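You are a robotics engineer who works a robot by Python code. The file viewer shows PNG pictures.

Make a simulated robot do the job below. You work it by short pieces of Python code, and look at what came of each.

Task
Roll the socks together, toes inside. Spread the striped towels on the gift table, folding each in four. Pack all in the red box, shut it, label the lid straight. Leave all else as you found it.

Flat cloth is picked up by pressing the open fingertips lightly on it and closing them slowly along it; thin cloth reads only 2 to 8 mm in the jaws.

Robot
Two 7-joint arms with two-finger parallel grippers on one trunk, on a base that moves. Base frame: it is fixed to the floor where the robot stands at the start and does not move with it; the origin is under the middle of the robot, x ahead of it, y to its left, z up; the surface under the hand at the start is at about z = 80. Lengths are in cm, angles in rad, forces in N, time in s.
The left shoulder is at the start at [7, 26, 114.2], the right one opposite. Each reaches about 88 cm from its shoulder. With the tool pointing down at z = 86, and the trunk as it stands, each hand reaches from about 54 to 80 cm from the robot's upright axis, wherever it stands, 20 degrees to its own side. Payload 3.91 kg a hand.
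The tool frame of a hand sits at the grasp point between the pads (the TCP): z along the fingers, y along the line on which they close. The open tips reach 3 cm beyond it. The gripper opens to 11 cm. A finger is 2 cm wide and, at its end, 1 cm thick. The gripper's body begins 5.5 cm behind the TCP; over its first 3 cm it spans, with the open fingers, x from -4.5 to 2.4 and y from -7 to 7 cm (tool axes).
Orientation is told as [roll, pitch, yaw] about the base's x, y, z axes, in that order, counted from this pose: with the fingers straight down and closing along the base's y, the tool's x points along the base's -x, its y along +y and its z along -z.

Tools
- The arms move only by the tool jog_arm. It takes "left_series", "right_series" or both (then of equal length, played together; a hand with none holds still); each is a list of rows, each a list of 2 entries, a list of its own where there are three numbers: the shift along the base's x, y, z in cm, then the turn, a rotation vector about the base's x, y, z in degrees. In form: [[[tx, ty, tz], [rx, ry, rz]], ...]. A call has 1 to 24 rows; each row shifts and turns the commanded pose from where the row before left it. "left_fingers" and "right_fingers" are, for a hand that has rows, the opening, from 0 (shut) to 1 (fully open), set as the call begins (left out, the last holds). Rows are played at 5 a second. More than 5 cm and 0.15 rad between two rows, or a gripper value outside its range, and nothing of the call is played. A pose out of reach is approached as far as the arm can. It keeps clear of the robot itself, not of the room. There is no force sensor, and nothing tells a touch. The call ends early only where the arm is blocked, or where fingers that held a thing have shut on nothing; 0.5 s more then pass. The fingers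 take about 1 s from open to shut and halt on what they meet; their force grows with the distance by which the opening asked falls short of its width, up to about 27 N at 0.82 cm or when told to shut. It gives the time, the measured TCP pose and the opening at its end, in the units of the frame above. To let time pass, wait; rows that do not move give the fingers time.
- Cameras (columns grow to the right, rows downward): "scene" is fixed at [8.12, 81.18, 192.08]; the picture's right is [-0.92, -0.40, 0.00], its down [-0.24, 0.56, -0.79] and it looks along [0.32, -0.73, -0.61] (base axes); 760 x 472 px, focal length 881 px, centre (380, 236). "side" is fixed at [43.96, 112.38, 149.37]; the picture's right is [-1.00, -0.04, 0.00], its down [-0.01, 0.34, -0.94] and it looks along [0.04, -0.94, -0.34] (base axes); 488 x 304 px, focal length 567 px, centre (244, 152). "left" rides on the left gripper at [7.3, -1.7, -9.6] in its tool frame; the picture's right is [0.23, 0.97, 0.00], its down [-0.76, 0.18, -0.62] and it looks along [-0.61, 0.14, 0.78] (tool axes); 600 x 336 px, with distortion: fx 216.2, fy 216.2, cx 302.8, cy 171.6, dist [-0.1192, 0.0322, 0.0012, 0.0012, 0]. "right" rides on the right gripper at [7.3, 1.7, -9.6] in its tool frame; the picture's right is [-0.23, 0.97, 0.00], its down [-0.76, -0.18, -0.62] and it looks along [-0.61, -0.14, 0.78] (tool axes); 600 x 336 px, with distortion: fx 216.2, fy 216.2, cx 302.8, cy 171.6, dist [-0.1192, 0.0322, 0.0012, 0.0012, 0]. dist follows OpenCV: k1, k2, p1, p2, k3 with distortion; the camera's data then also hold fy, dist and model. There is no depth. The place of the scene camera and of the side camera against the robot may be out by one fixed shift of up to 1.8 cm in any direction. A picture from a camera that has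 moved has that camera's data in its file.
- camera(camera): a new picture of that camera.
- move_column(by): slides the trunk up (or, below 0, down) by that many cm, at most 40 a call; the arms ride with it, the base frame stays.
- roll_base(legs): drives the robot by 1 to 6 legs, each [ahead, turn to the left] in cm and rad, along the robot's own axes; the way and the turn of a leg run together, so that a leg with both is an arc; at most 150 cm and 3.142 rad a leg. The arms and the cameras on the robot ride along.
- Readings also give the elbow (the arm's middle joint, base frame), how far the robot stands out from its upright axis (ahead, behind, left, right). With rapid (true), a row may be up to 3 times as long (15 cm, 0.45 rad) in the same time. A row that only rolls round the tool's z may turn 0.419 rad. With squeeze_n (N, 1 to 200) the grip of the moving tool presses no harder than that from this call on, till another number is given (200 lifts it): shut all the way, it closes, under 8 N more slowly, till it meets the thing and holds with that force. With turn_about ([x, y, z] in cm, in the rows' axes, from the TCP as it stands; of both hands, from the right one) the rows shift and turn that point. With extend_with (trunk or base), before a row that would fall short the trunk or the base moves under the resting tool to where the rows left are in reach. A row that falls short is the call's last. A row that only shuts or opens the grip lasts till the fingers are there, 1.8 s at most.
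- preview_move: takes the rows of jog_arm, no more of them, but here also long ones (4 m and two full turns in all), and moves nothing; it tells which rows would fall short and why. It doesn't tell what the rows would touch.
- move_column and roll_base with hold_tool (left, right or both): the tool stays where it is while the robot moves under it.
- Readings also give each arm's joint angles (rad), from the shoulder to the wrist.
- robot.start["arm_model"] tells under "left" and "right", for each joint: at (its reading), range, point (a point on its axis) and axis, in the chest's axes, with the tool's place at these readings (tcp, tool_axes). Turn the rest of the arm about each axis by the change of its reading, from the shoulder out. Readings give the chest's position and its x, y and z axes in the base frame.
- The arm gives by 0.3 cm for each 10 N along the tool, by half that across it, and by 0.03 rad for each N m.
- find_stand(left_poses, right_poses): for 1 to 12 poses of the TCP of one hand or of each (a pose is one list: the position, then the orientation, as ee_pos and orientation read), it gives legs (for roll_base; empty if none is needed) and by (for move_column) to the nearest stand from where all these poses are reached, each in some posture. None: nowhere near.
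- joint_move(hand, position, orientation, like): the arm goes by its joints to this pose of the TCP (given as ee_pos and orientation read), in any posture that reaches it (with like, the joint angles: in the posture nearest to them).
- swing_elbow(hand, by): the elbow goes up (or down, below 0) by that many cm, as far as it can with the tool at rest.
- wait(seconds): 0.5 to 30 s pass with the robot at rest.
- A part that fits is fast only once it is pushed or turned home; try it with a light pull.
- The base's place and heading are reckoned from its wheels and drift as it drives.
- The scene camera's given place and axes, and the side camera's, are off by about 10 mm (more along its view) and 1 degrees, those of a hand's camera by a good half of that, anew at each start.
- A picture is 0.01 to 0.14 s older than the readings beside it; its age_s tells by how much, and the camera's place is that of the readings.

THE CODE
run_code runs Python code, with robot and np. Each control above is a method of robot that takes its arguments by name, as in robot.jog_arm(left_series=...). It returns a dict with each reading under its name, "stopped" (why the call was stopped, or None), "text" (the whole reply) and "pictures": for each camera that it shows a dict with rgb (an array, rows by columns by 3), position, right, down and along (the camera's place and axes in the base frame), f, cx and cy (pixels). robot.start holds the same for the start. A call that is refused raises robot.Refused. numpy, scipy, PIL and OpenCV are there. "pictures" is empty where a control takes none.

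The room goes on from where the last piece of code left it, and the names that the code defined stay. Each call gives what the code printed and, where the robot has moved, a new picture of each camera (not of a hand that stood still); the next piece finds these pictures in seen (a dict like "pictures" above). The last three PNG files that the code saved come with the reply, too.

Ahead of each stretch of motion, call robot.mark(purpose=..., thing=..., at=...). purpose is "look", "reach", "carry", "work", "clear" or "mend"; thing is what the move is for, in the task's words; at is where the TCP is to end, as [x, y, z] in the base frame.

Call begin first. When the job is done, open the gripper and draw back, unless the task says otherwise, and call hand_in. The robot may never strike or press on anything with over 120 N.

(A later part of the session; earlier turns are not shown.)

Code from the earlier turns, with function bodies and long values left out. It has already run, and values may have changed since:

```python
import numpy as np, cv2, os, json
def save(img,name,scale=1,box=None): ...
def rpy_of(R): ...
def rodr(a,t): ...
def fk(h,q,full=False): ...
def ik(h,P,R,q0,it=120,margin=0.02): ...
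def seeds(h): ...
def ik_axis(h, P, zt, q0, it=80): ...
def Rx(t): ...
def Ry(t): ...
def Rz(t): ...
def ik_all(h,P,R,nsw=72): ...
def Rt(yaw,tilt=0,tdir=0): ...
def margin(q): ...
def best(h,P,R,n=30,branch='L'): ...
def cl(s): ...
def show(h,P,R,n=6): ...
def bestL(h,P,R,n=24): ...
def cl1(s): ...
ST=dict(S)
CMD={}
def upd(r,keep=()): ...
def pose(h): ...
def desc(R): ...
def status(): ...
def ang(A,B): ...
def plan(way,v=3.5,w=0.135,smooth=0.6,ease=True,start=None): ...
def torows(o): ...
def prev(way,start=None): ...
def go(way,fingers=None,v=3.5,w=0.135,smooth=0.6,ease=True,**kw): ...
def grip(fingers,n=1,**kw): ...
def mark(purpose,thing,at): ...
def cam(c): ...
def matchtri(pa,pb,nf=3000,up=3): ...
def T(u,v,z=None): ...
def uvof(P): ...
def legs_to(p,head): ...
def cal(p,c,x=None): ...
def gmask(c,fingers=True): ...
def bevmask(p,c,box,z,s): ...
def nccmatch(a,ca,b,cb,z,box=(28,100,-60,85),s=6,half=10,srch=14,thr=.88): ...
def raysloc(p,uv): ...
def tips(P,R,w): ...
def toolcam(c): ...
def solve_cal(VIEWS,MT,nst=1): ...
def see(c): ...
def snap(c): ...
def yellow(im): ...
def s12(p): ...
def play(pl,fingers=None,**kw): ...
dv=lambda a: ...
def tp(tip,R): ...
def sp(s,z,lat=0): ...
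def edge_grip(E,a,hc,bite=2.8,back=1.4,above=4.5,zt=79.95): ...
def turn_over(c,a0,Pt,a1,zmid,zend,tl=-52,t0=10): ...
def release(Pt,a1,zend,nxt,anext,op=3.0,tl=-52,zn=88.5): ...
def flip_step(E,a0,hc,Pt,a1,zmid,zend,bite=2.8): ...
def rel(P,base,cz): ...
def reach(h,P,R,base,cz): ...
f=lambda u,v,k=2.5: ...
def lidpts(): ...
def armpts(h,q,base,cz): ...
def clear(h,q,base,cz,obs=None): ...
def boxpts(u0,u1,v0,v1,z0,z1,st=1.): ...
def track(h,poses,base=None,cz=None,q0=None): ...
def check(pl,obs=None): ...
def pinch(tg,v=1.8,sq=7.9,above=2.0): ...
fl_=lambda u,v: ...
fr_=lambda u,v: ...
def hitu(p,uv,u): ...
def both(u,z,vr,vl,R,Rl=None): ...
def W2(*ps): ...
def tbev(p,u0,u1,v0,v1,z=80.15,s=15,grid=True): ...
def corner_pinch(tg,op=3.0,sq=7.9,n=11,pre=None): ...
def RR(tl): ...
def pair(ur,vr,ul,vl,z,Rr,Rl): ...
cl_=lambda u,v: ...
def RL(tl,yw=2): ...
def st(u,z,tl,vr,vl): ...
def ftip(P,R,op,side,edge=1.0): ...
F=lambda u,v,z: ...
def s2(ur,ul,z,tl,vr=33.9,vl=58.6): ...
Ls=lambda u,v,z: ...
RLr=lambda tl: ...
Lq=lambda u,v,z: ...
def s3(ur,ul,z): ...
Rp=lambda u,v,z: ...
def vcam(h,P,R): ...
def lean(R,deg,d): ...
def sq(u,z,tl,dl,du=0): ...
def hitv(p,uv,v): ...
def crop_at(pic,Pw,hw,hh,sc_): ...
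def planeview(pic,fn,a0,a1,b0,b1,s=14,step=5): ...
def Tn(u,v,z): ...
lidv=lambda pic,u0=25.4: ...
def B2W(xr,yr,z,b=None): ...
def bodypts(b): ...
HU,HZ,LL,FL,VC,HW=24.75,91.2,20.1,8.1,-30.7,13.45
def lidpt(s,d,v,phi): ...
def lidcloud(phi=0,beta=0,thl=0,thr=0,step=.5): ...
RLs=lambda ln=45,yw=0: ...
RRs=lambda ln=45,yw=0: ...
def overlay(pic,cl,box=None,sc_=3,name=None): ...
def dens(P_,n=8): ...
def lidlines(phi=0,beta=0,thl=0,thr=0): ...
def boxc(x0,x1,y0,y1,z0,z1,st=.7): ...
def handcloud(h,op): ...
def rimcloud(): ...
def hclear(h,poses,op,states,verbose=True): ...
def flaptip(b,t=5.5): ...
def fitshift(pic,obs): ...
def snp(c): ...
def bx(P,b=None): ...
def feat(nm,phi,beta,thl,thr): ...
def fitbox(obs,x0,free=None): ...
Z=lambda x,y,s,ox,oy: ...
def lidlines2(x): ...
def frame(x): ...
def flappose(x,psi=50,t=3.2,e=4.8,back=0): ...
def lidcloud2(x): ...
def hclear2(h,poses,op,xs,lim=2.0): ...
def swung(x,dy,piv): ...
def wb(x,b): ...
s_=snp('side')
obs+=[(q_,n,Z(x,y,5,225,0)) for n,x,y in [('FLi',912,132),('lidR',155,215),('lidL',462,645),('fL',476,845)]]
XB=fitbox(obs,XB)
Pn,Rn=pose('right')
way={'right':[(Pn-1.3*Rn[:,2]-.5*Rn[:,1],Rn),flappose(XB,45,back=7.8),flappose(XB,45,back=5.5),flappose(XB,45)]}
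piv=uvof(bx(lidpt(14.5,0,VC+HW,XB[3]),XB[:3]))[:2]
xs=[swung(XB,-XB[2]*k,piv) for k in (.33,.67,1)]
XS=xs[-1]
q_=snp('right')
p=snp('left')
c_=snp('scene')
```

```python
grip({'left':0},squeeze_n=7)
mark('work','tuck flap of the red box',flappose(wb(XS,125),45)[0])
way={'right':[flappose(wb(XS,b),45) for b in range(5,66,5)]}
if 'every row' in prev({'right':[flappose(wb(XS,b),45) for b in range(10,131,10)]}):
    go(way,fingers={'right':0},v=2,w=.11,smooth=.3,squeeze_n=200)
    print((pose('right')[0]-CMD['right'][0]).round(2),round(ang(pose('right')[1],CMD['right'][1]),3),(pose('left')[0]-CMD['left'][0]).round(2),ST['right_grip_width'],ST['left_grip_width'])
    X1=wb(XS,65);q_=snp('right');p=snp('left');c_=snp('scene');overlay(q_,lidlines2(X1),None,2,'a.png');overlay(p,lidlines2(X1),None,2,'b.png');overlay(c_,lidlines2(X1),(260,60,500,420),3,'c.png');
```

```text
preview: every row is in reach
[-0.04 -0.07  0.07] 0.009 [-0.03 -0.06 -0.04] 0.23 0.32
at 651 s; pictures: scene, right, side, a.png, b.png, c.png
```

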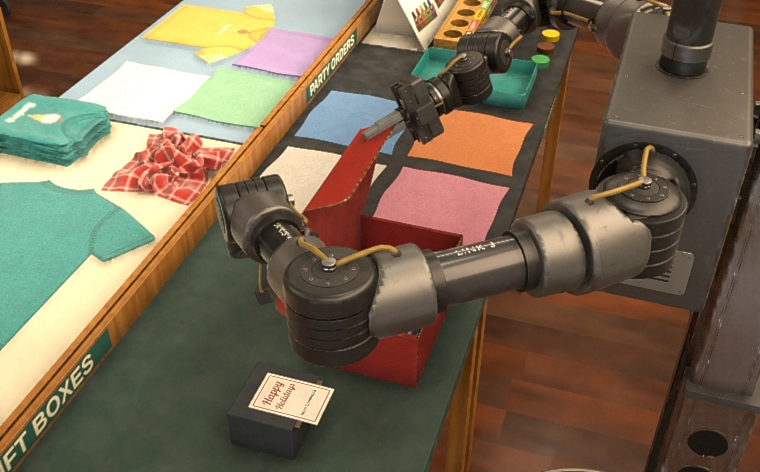

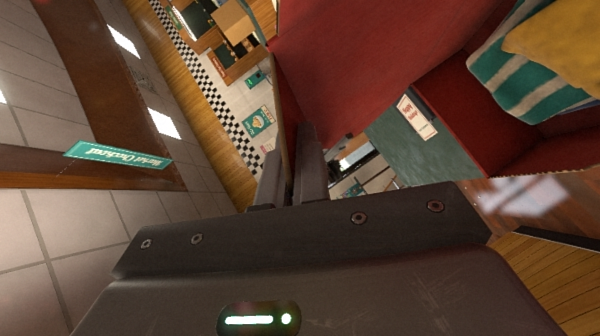

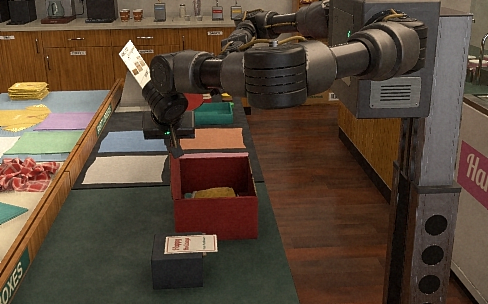

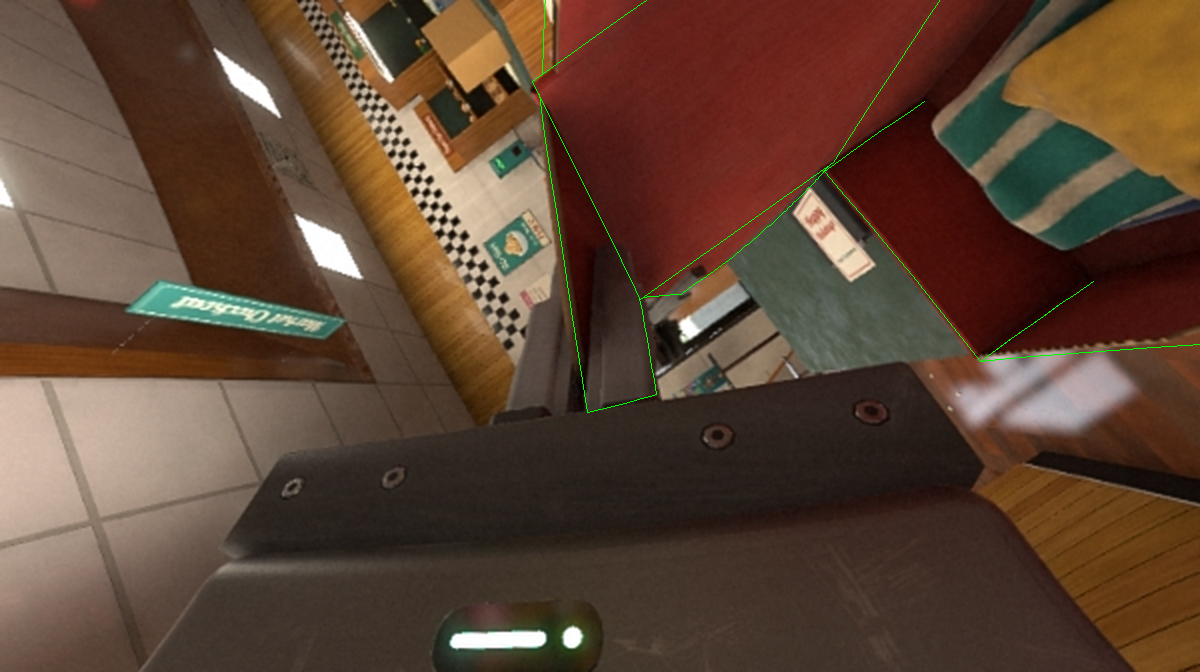

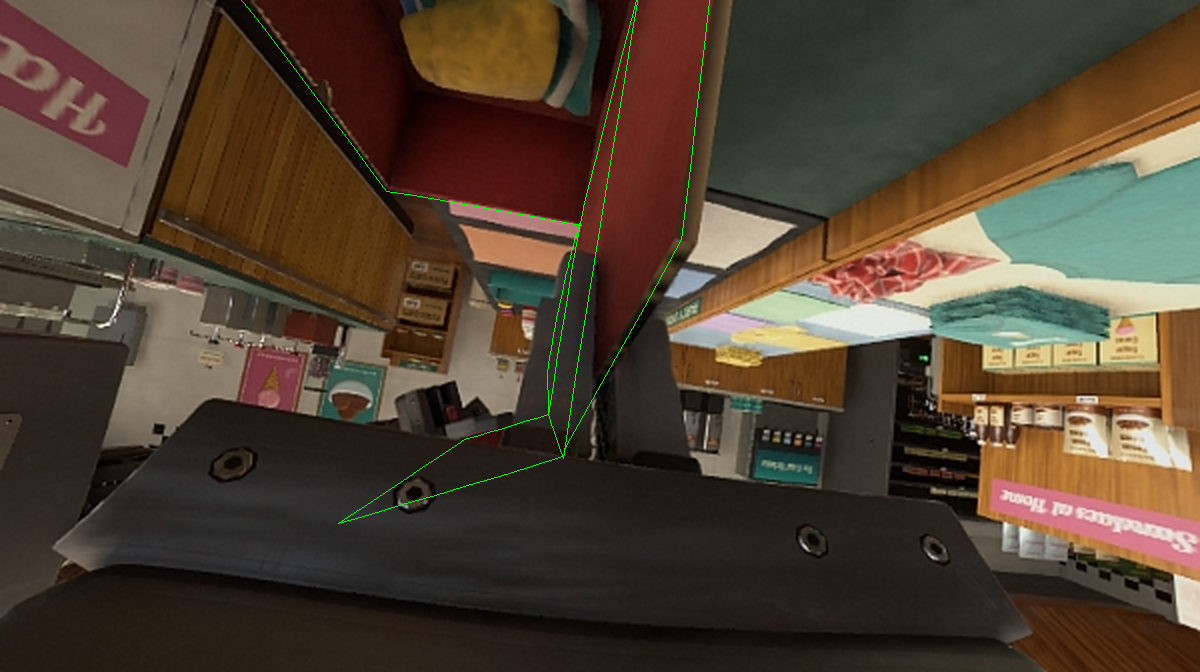

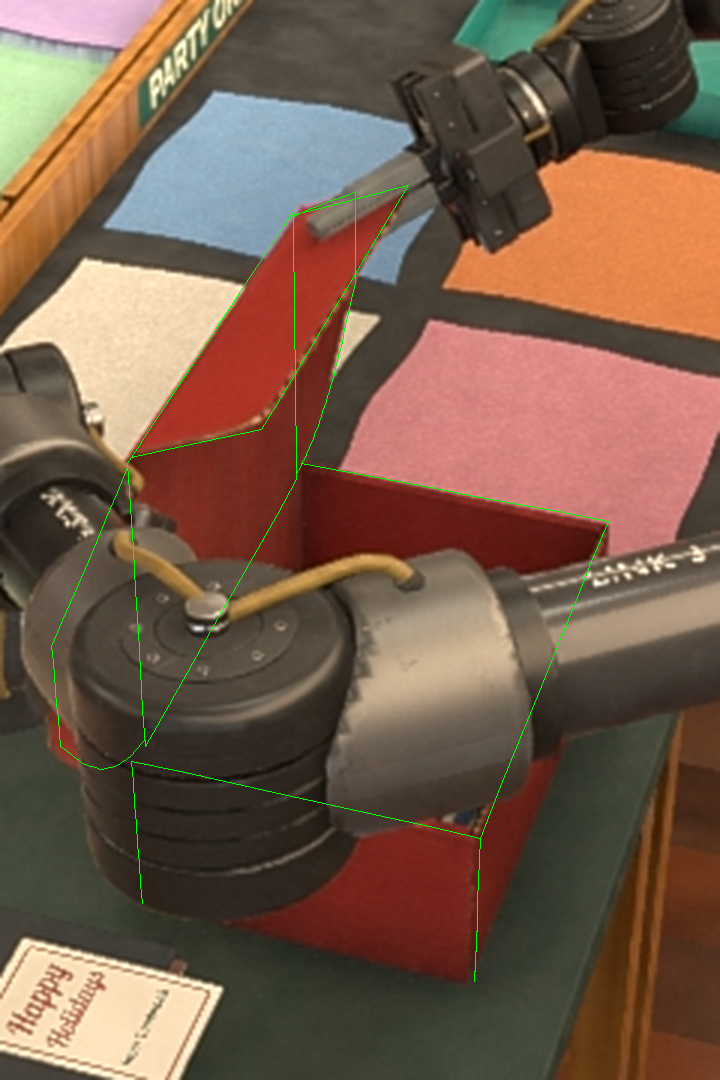

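```python
import inspect
print(XS)
status()
```

```text
[-0.02767016  0.0231011   0.          0.26615758 -0.0408645  -1.19481685  3.47249477]
t 650.8 stopped None base [9.15, -33.34, 0.099] chest [9.21, -33.44, 129.75]
  left [63.22, -10.58, 107.58] yaw/tilt/dir [-84.5, 44.8, -84.0] grip 0.32 q [1.56, 0.78, -1.65, 1.67, -0.83, 0.44, 1.03]
  right [61.1, -38.73, 113.6] yaw/tilt/dir [125.2, 72.5, 53.0] grip 0.23 q [1.36, 0.9, -1.68, 2.32, -0.07, -0.62, 0.19]
at 651 s; pictures: none, as the robot has not moved
```

```python
way={'right':[flappose(wb(XS,b),45) for b in range(70,126,5)]}
t=prev(way)
hclear2('right',way['right'],0.3,[wb(XS,b) for b in range(70,126,5)])
if 'every row' in t:
    mark('work','tuck flap of the red box lid',way['right'][-1][0])
    r=go(way,fingers={'right':0},v=2,w=.11,smooth=.3)
    status()
    x=wb(XS,125)
    overlay(snp('scene'),lidlines2(x),(250,60,600,400),3,'a.png')
    overlay(snp('side'),lidlines2(x),(60,40,330,304),4,'b.png')
```

```text
preview: every row is in reach
right {'f+/lid': (1.4, 11), 'f+/flap': (0.2, 11), 'f-/flap': (0.2, 11), 'body/flap': (1.7, 0), 'cam/wr': (1.4, 11)}
t 653.3 stopped None base [9.15, -33.34, 0.099] chest [9.21, -33.43, 129.78]
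  left [63.22, -10.57, 107.57] yaw/tilt/dir [-84.6, 44.9, -84.0] grip 0.32 q [1.56, 0.78, -1.65, 1.67, -0.83, 0.44, 1.03]
  right [61.6, -38.72, 108.29] yaw/tilt/dir [173.2, 114.0, 57.0] grip 0.23 q [0.75, 0.73, -1.6, 1.9, 0.82, 0.2, -1.19]
at 654 s; pictures: scene, right, side, a.png, b.png
```

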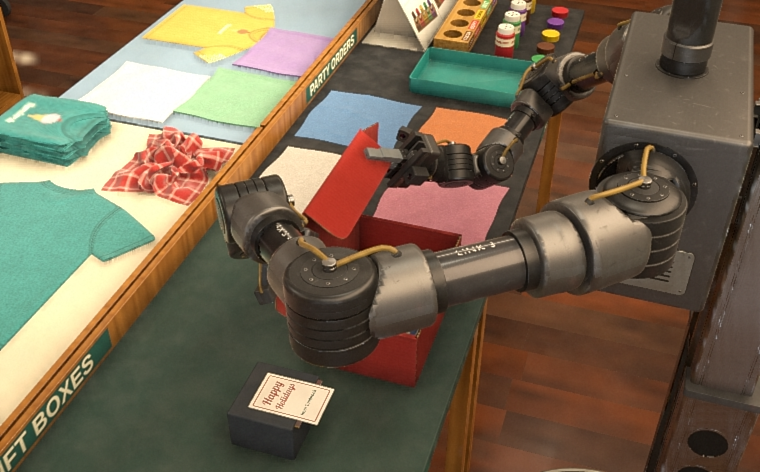

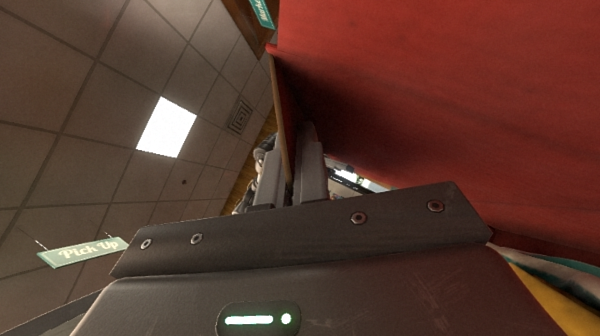

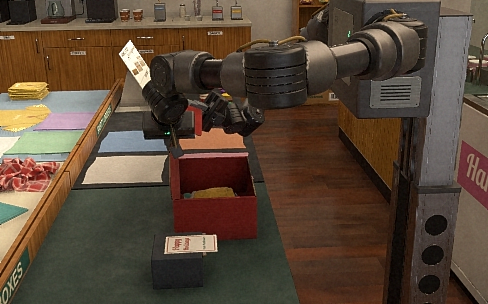

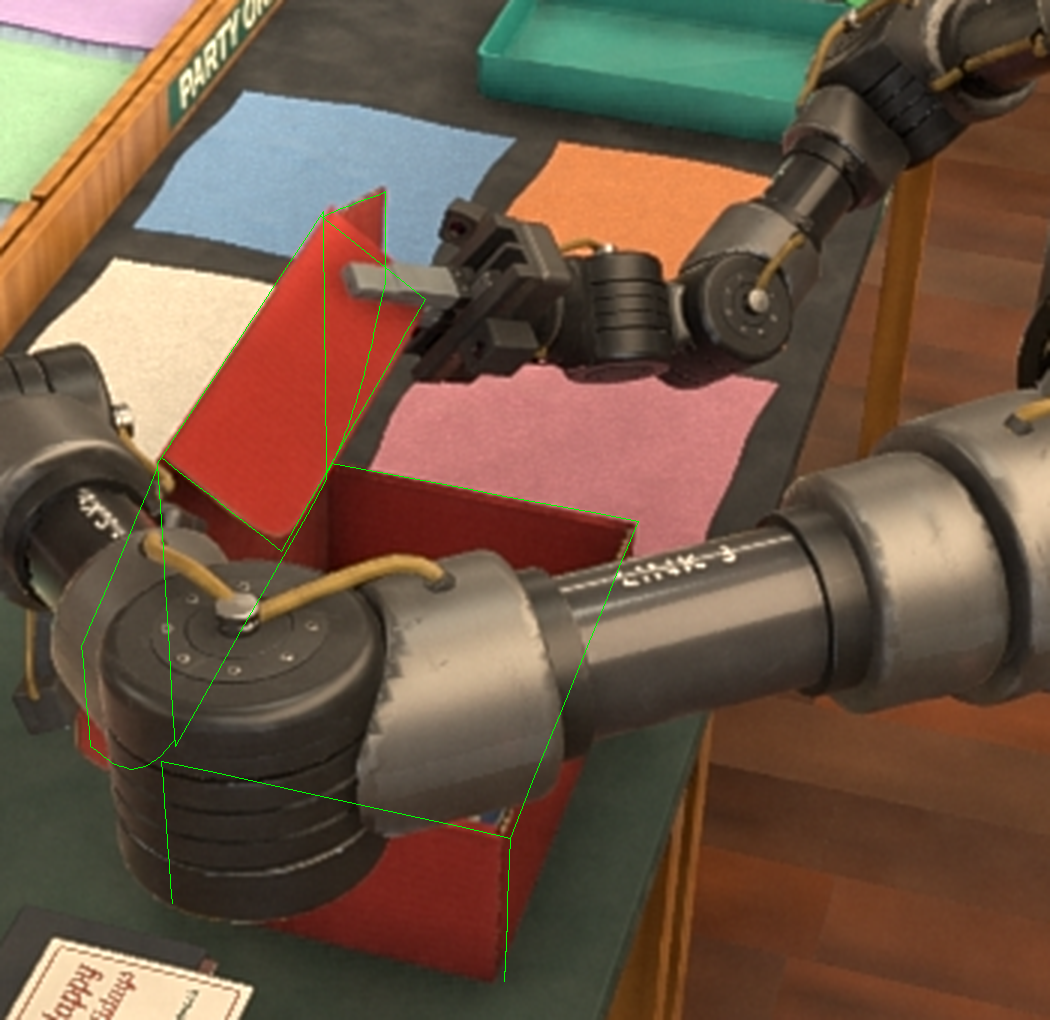

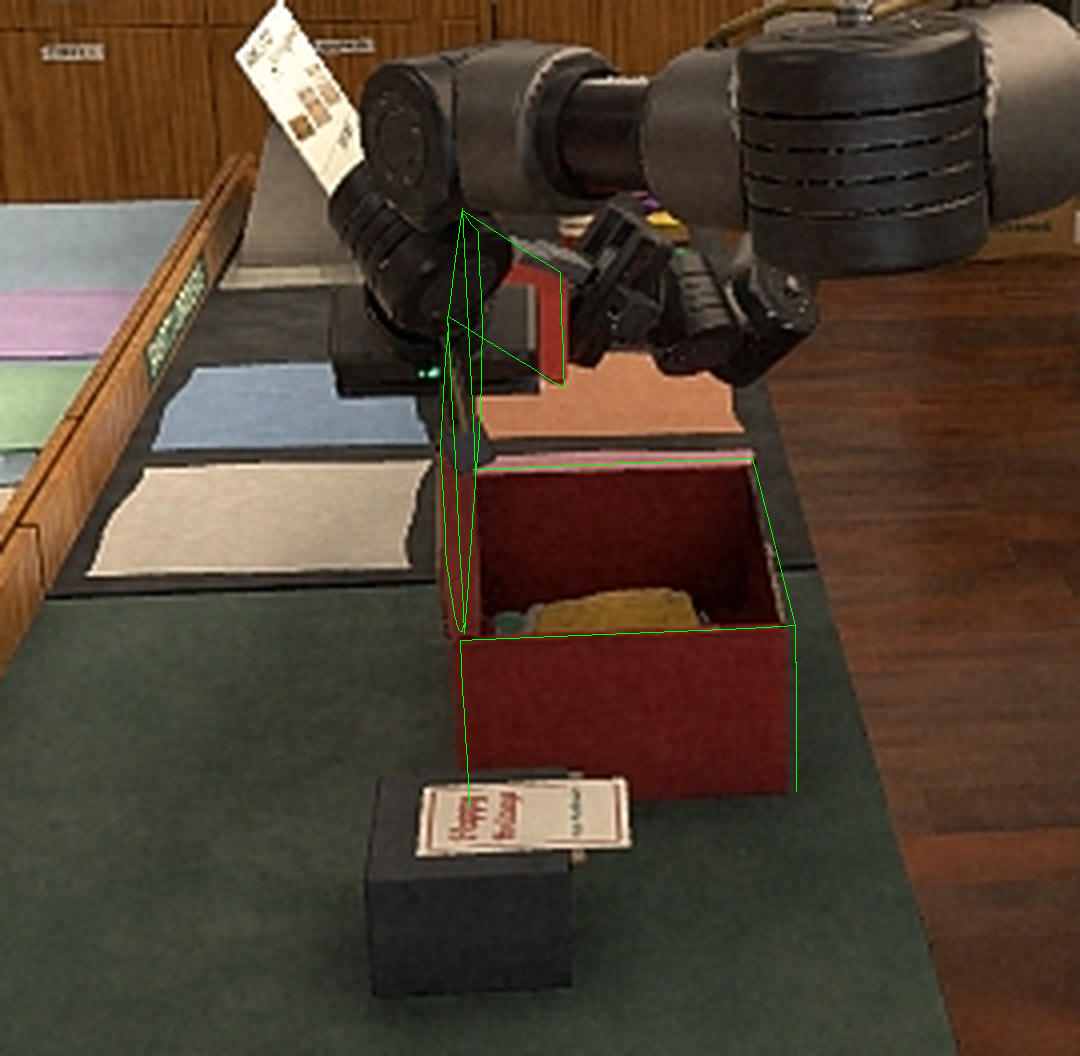

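```python
mark('clear','tuck flap of the red box lid',CMD['right'][0])
r=grip({'right':3.5},2)
status()
sc=snp('scene');sd=snp('side')
L=[]
for b in (105,115,125): L.append(lidlines2(wb(XS,b))[1])
overlay(sc,L,(280,100,440,260),6,'a.png')
overlay(sd,L,(150,80,280,170),8,'b.png')
```

```text
t 654.5 stopped None base [9.15, -33.34, 0.099] chest [9.24, -33.41, 129.77]
  left [63.28, -10.53, 107.61] yaw/tilt/dir [-84.4, 45.0, -84.0] grip 0.29 q [1.56, 0.78, -1.65, 1.67, -0.83, 0.45, 1.03]
  right [61.57, -38.68, 108.22] yaw/tilt/dir [173.2, 114.0, 57.0] grip 3.57 q [0.74, 0.73, -1.6, 1.9, 0.82, 0.2, -1.2]
at 655 s; pictures: scene, right, side, a.png, b.png
```

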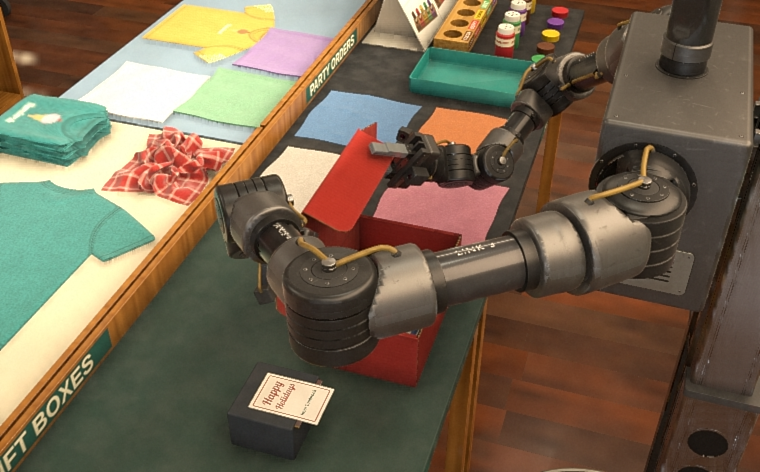

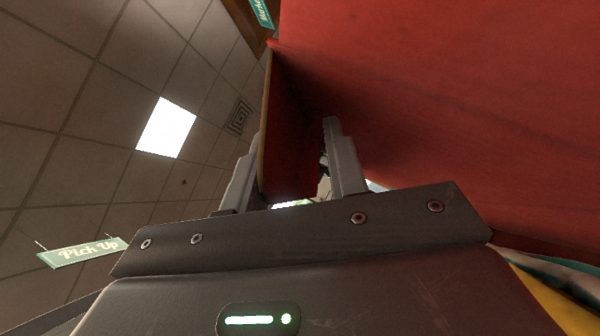

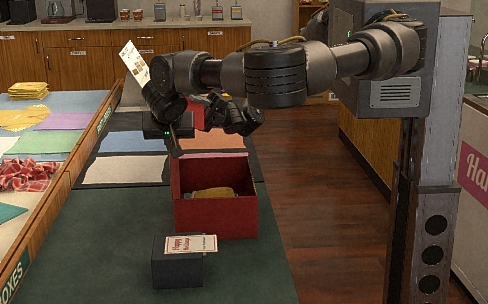

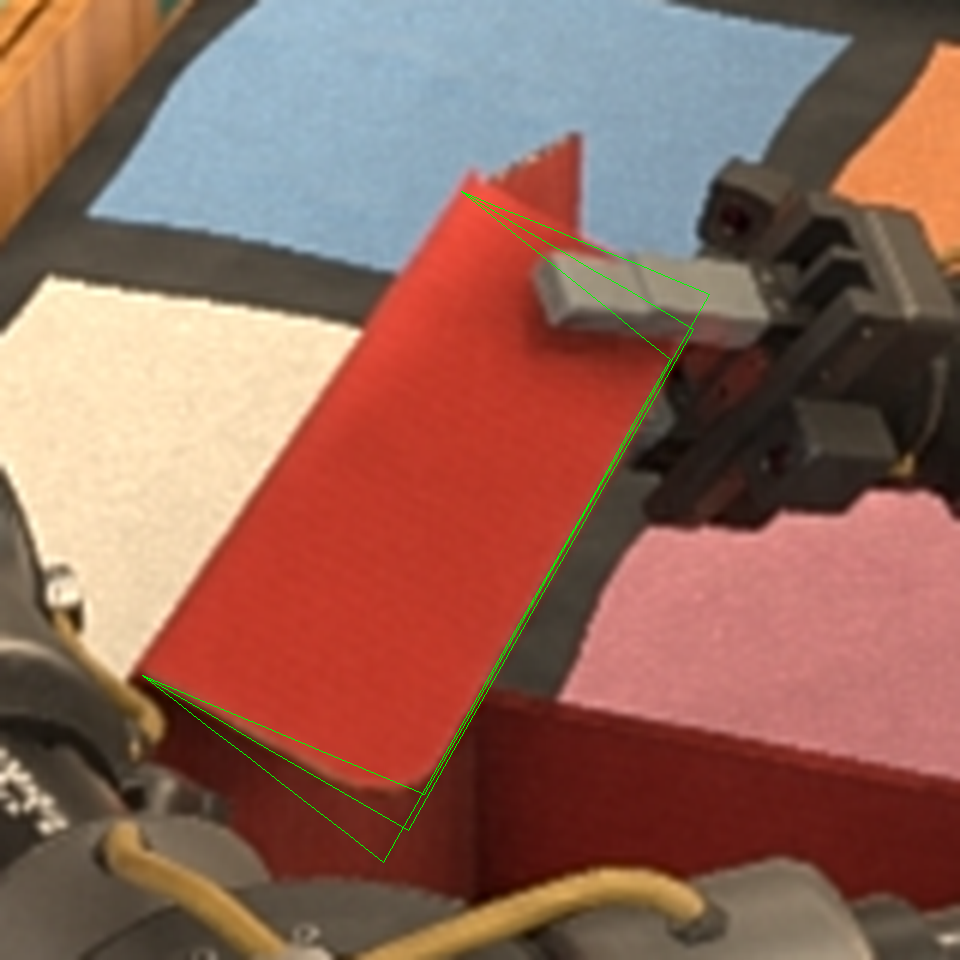

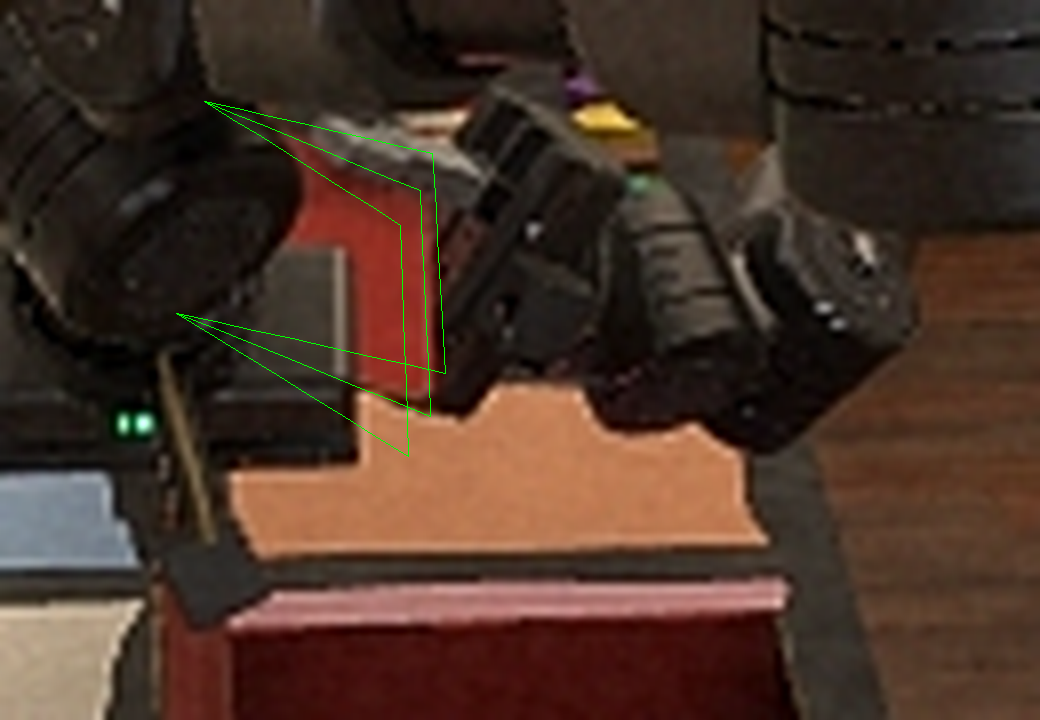

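```python
way={'right':[flappose(wb(XS,b),45) for b in (120,115,110,105,100)]}
t=prev(way)
mark('clear','tuck flap of the red box lid',way['right'][-1][0])
r=go(way,fingers={'right':3.5},v=2,w=.11,smooth=.3)
status()
sc=snp('scene');sd=snp('side')
L=[]
for b in (85,95,105,115): L.append(lidlines2(wb(XS,b))[1])
overlay(sc,L,(280,100,440,260),6,'a.png')
overlay(sd,L,(150,80,280,170),8,'b.png')
```

```text
preview: every row is in reach
t 655.9 stopped None base [9.15, -33.34, 0.099] chest [9.23, -33.39, 129.77]
  left [63.22, -10.53, 107.59] yaw/tilt/dir [-84.4, 45.1, -84.0] grip 0.29 q [1.56, 0.78, -1.65, 1.67, -0.83, 0.45, 1.03]
  right [60.64, -38.74, 110.36] yaw/tilt/dir [148.5, 97.3, 51.0] grip 3.57 q [0.84, 0.83, -1.6, 2.18, 0.64, -0.26, -0.94]
at 656 s; pictures: scene, right, side, a.png, b.png
```

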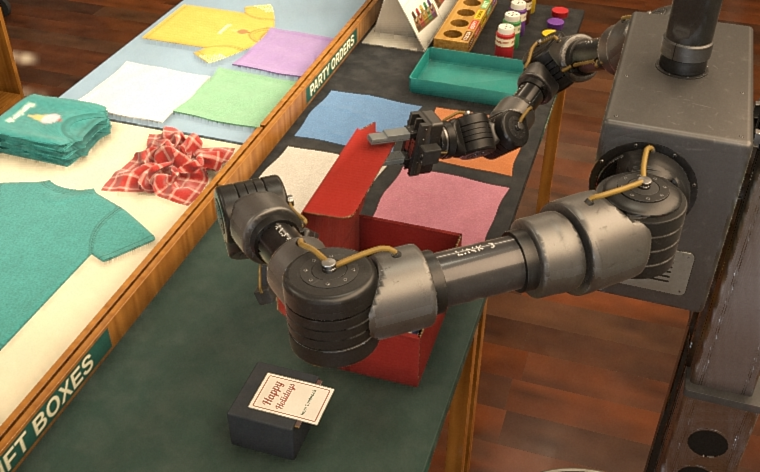

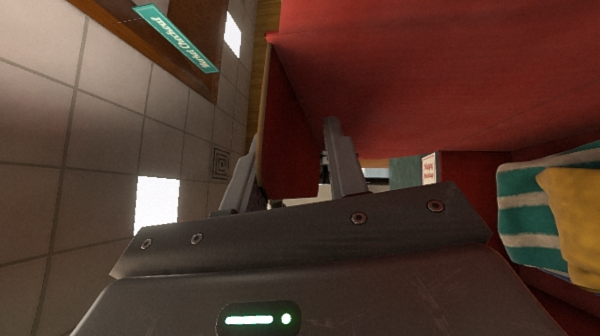

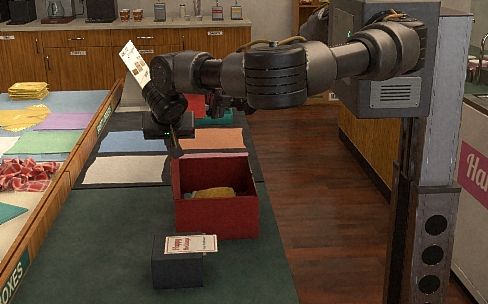

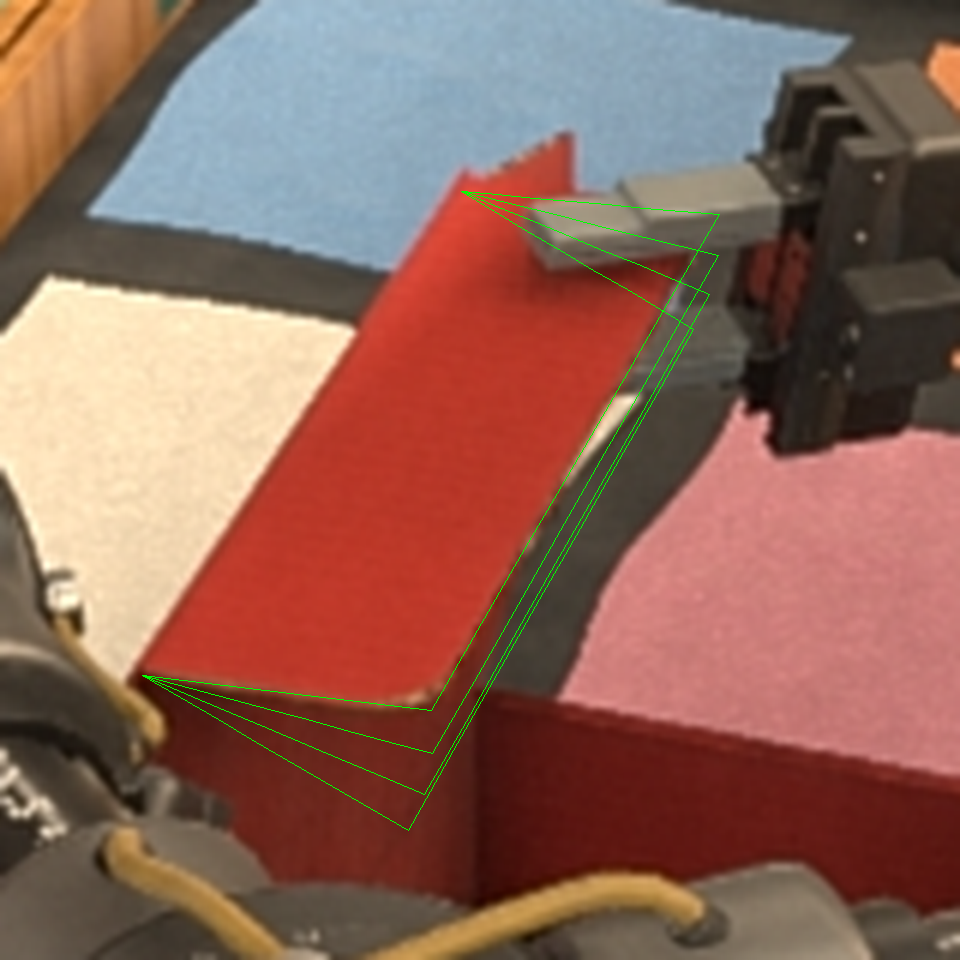

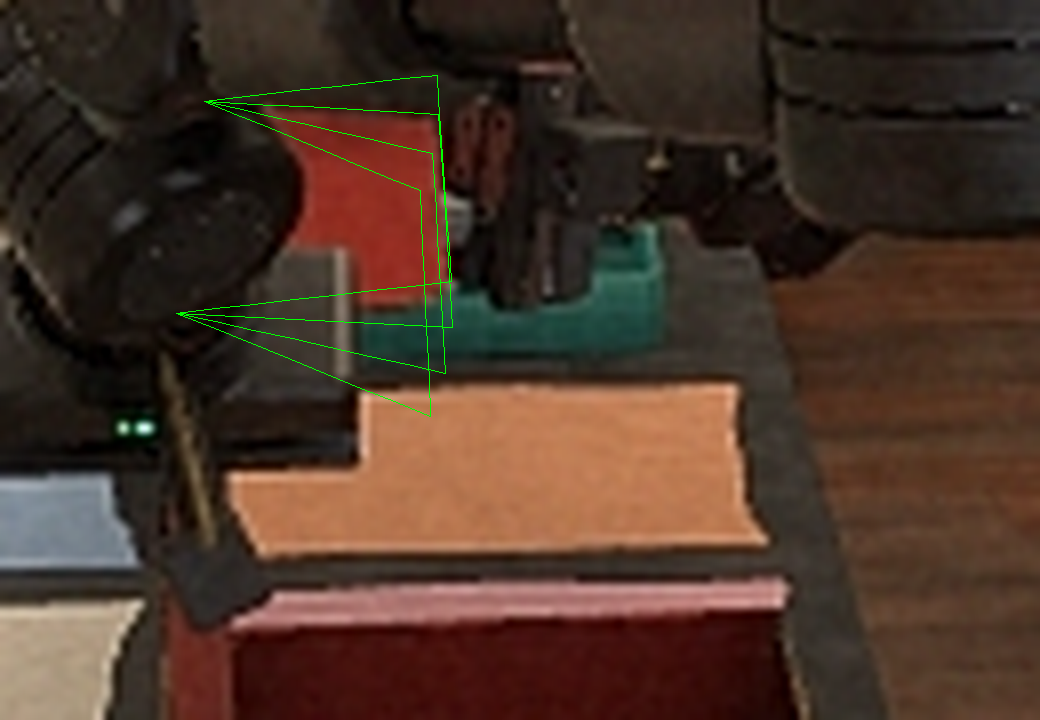

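```python
pr=snp('right')
L=[lidlines2(wb(XS,b))[1] for b in (80,85,90)]
save(pr['rgb'],'a.png',5,(200,20,400,240))
overlay(pr,L,(200,20,400,240),5,'b.png')
```

```text
at 656 s; pictures: a.png, b.png
```

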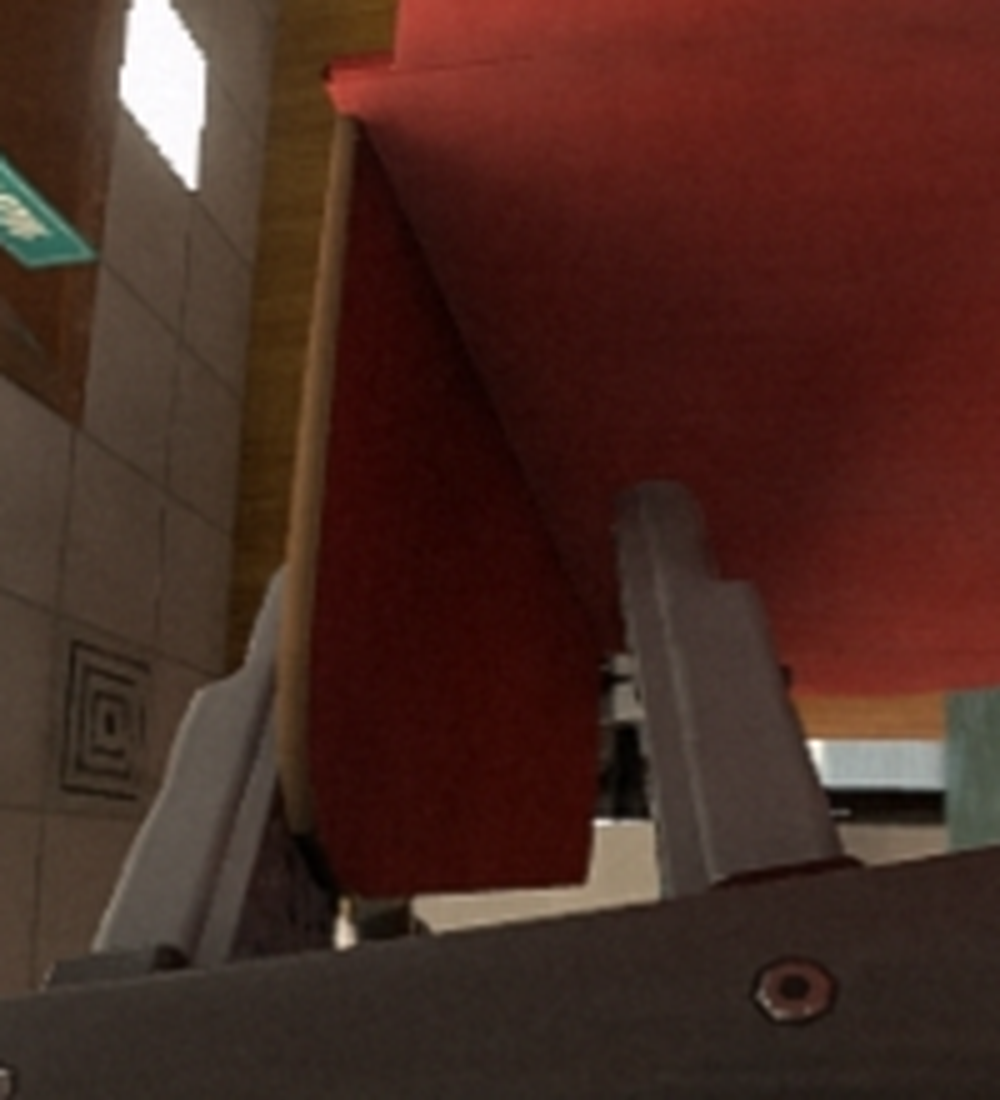

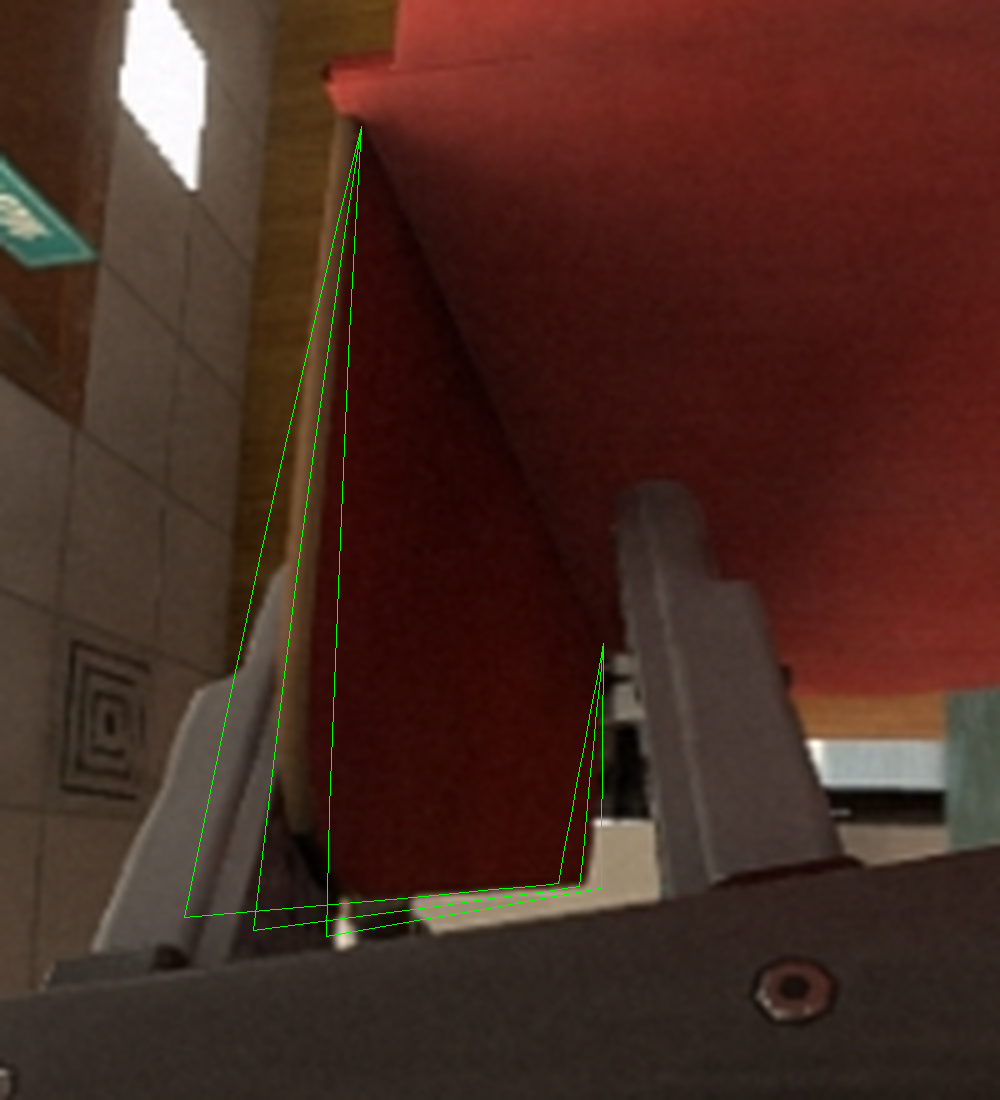

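```python
hclear2('right',[CMD['right']],11,wb(XS,80))
r=grip({'right':11},2)
status()
sc=snp('scene');sd=snp('side');pr=snp('right')
L=[lidlines2(wb(XS,b))[1] for b in (55,65,75,85)]
overlay(sc,L,(280,100,440,260),6,'a.png')
overlay(pr,L,(130,20,430,260),4,'b.png')
```

```text
right {'f+/lid': (1.4, 0)}
t 657.2 stopped None base [9.15, -33.34, 0.099] chest [9.24, -33.41, 129.77]
  left [63.24, -10.54, 107.59] yaw/tilt/dir [-84.3, 45.1, -84.0] grip 0.29 q [1.56, 0.78, -1.65, 1.67, -0.83, 0.45, 1.03]
  right [60.7, -38.72, 110.32] yaw/tilt/dir [148.5, 97.1, 51.0] grip 10.99 q [0.85, 0.83, -1.6, 2.18, 0.64, -0.26, -0.93]
at 657 s; pictures: scene, right, side, a.png, b.png
```

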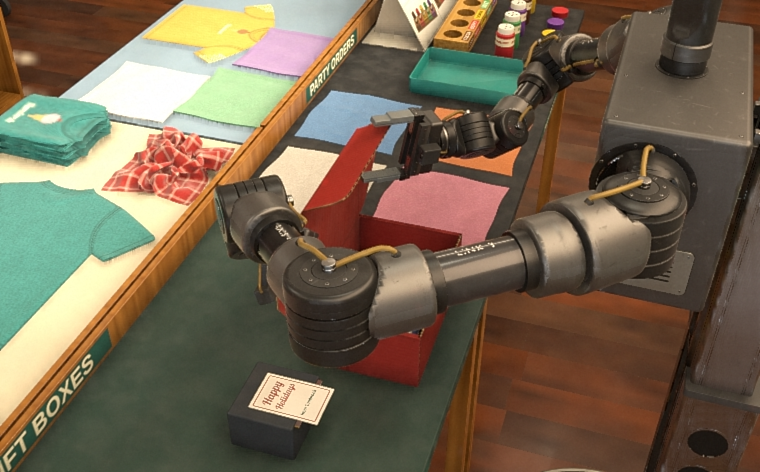

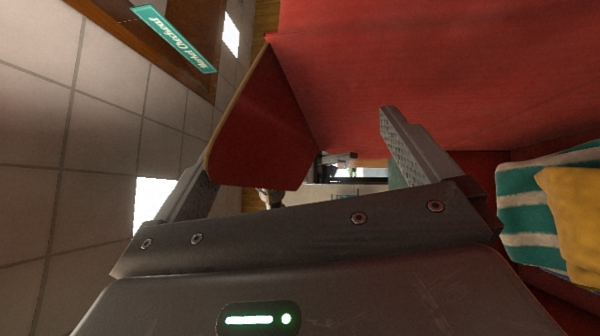

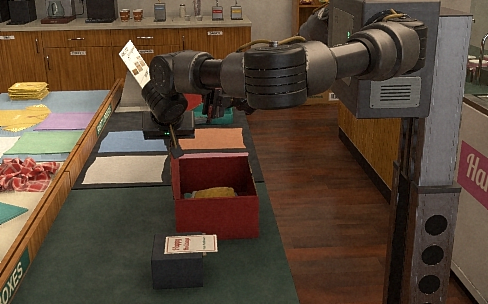

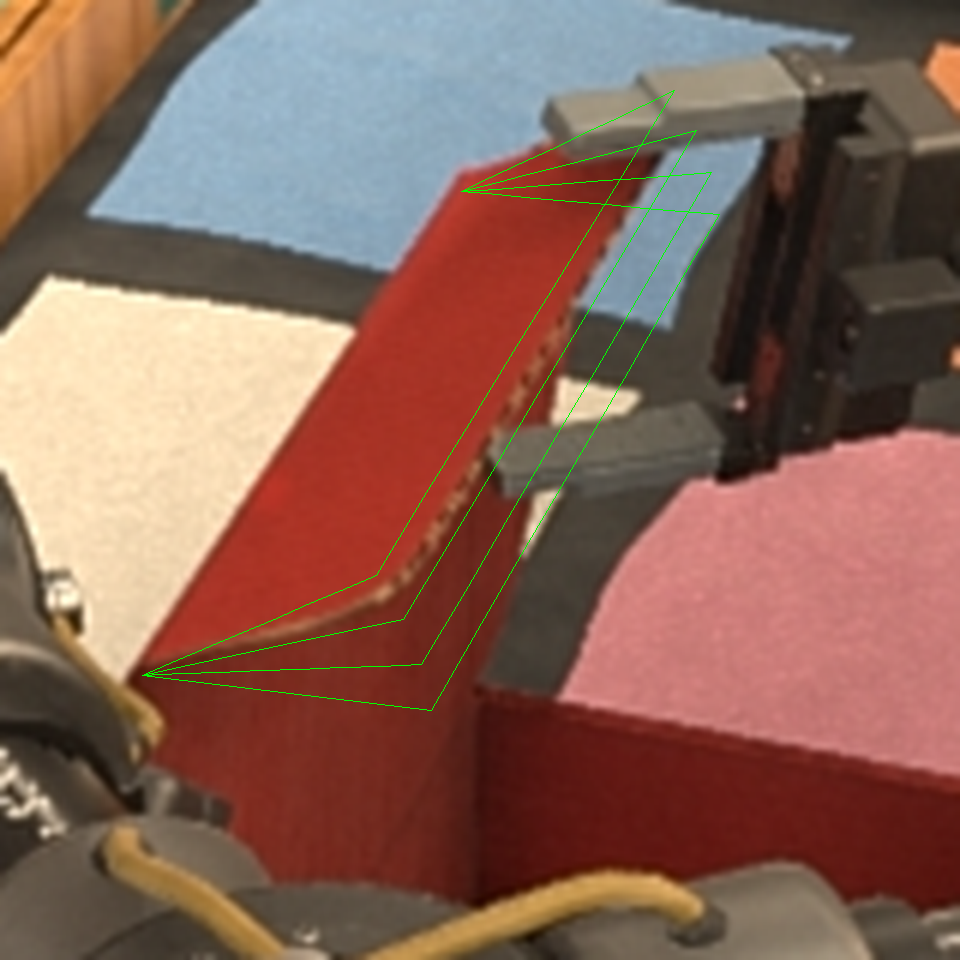

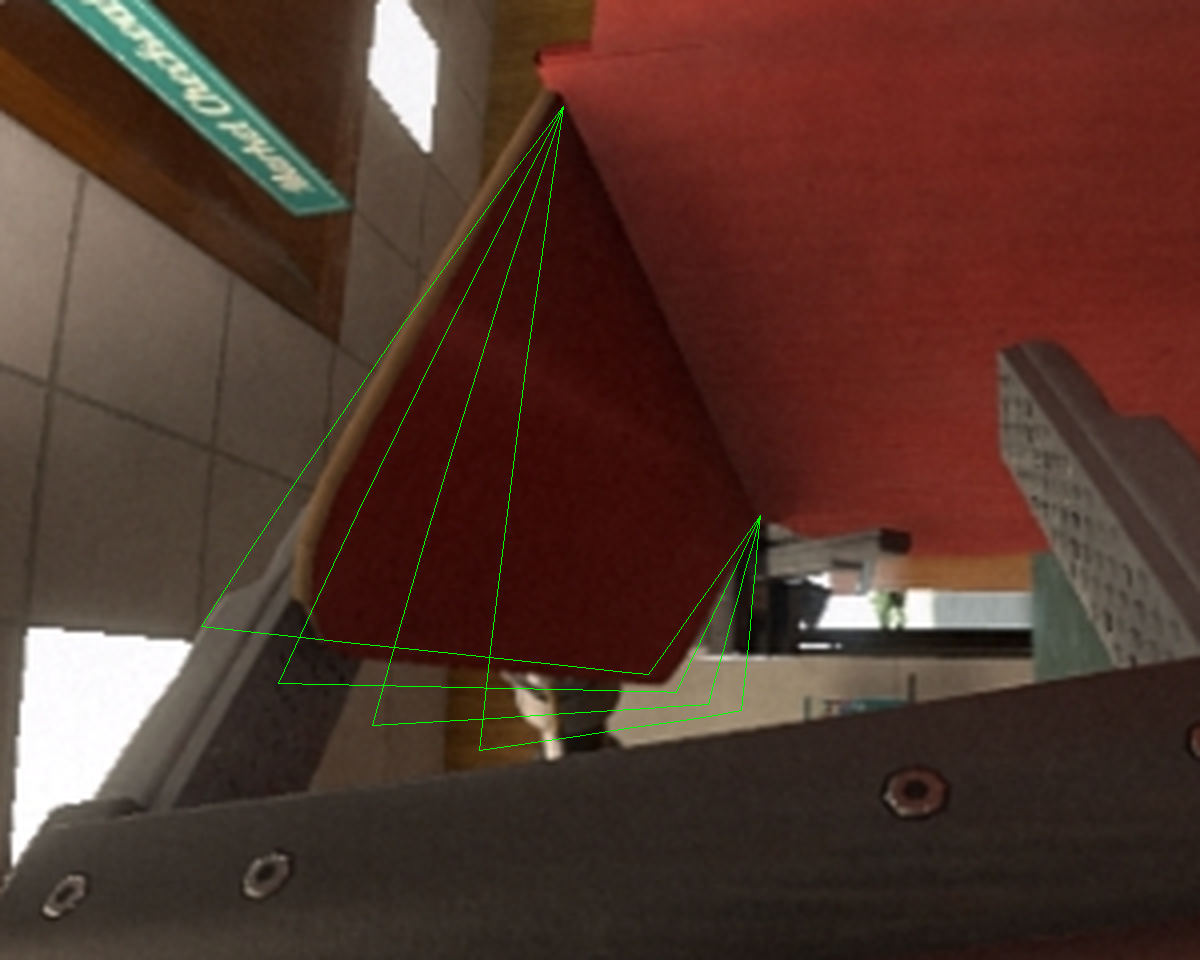

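```python
bs=np.linspace(100,45,9)[1:];bk=np.array([.3,.8,1.6,2.8,4.4,6.2,8,9.5])
way={'right':[flappose(wb(XS,b),45,back=k) for b,k in zip(bs,bk)]}
t=prev(way)
hclear2('right',way['right'],11,wb(XS,57))
if 'every row' in t:
    mark('clear','tuck flap of the red box lid',way['right'][-1][0])
    r=go(way,fingers={'right':11},v=2.5,w=.12,smooth=.4)
    status()
    sc=snp('scene');sd=snp('side');pr=snp('right')
    L=[lidlines2(wb(XS,b))[1] for b in (0,15,30,45,60)]
    overlay(sc,L,(280,80,440,240),6,'a.png')
    overlay(pr,L,(100,0,500,300),3,'b.png')
```

```text
preview: every row is in reach
right {'f-/flap': (0.8, 0)}
t 659.5 stopped None base [9.15, -33.34, 0.099] chest [9.24, -33.41, 129.69]
  left [63.23, -10.55, 107.59] yaw/tilt/dir [-84.3, 45.1, -84.0] grip 0.29 q [1.56, 0.78, -1.65, 1.67, -0.83, 0.45, 1.04]
  right [58.08, -45.81, 119.79] yaw/tilt/dir [115.3, 60.2, 60.0] grip 10.99 q [1.82, 1.1, -1.74, 2.41, -0.53, -0.25, 0.89]
at 660 s; pictures: scene, right, side, a.png, b.png
```

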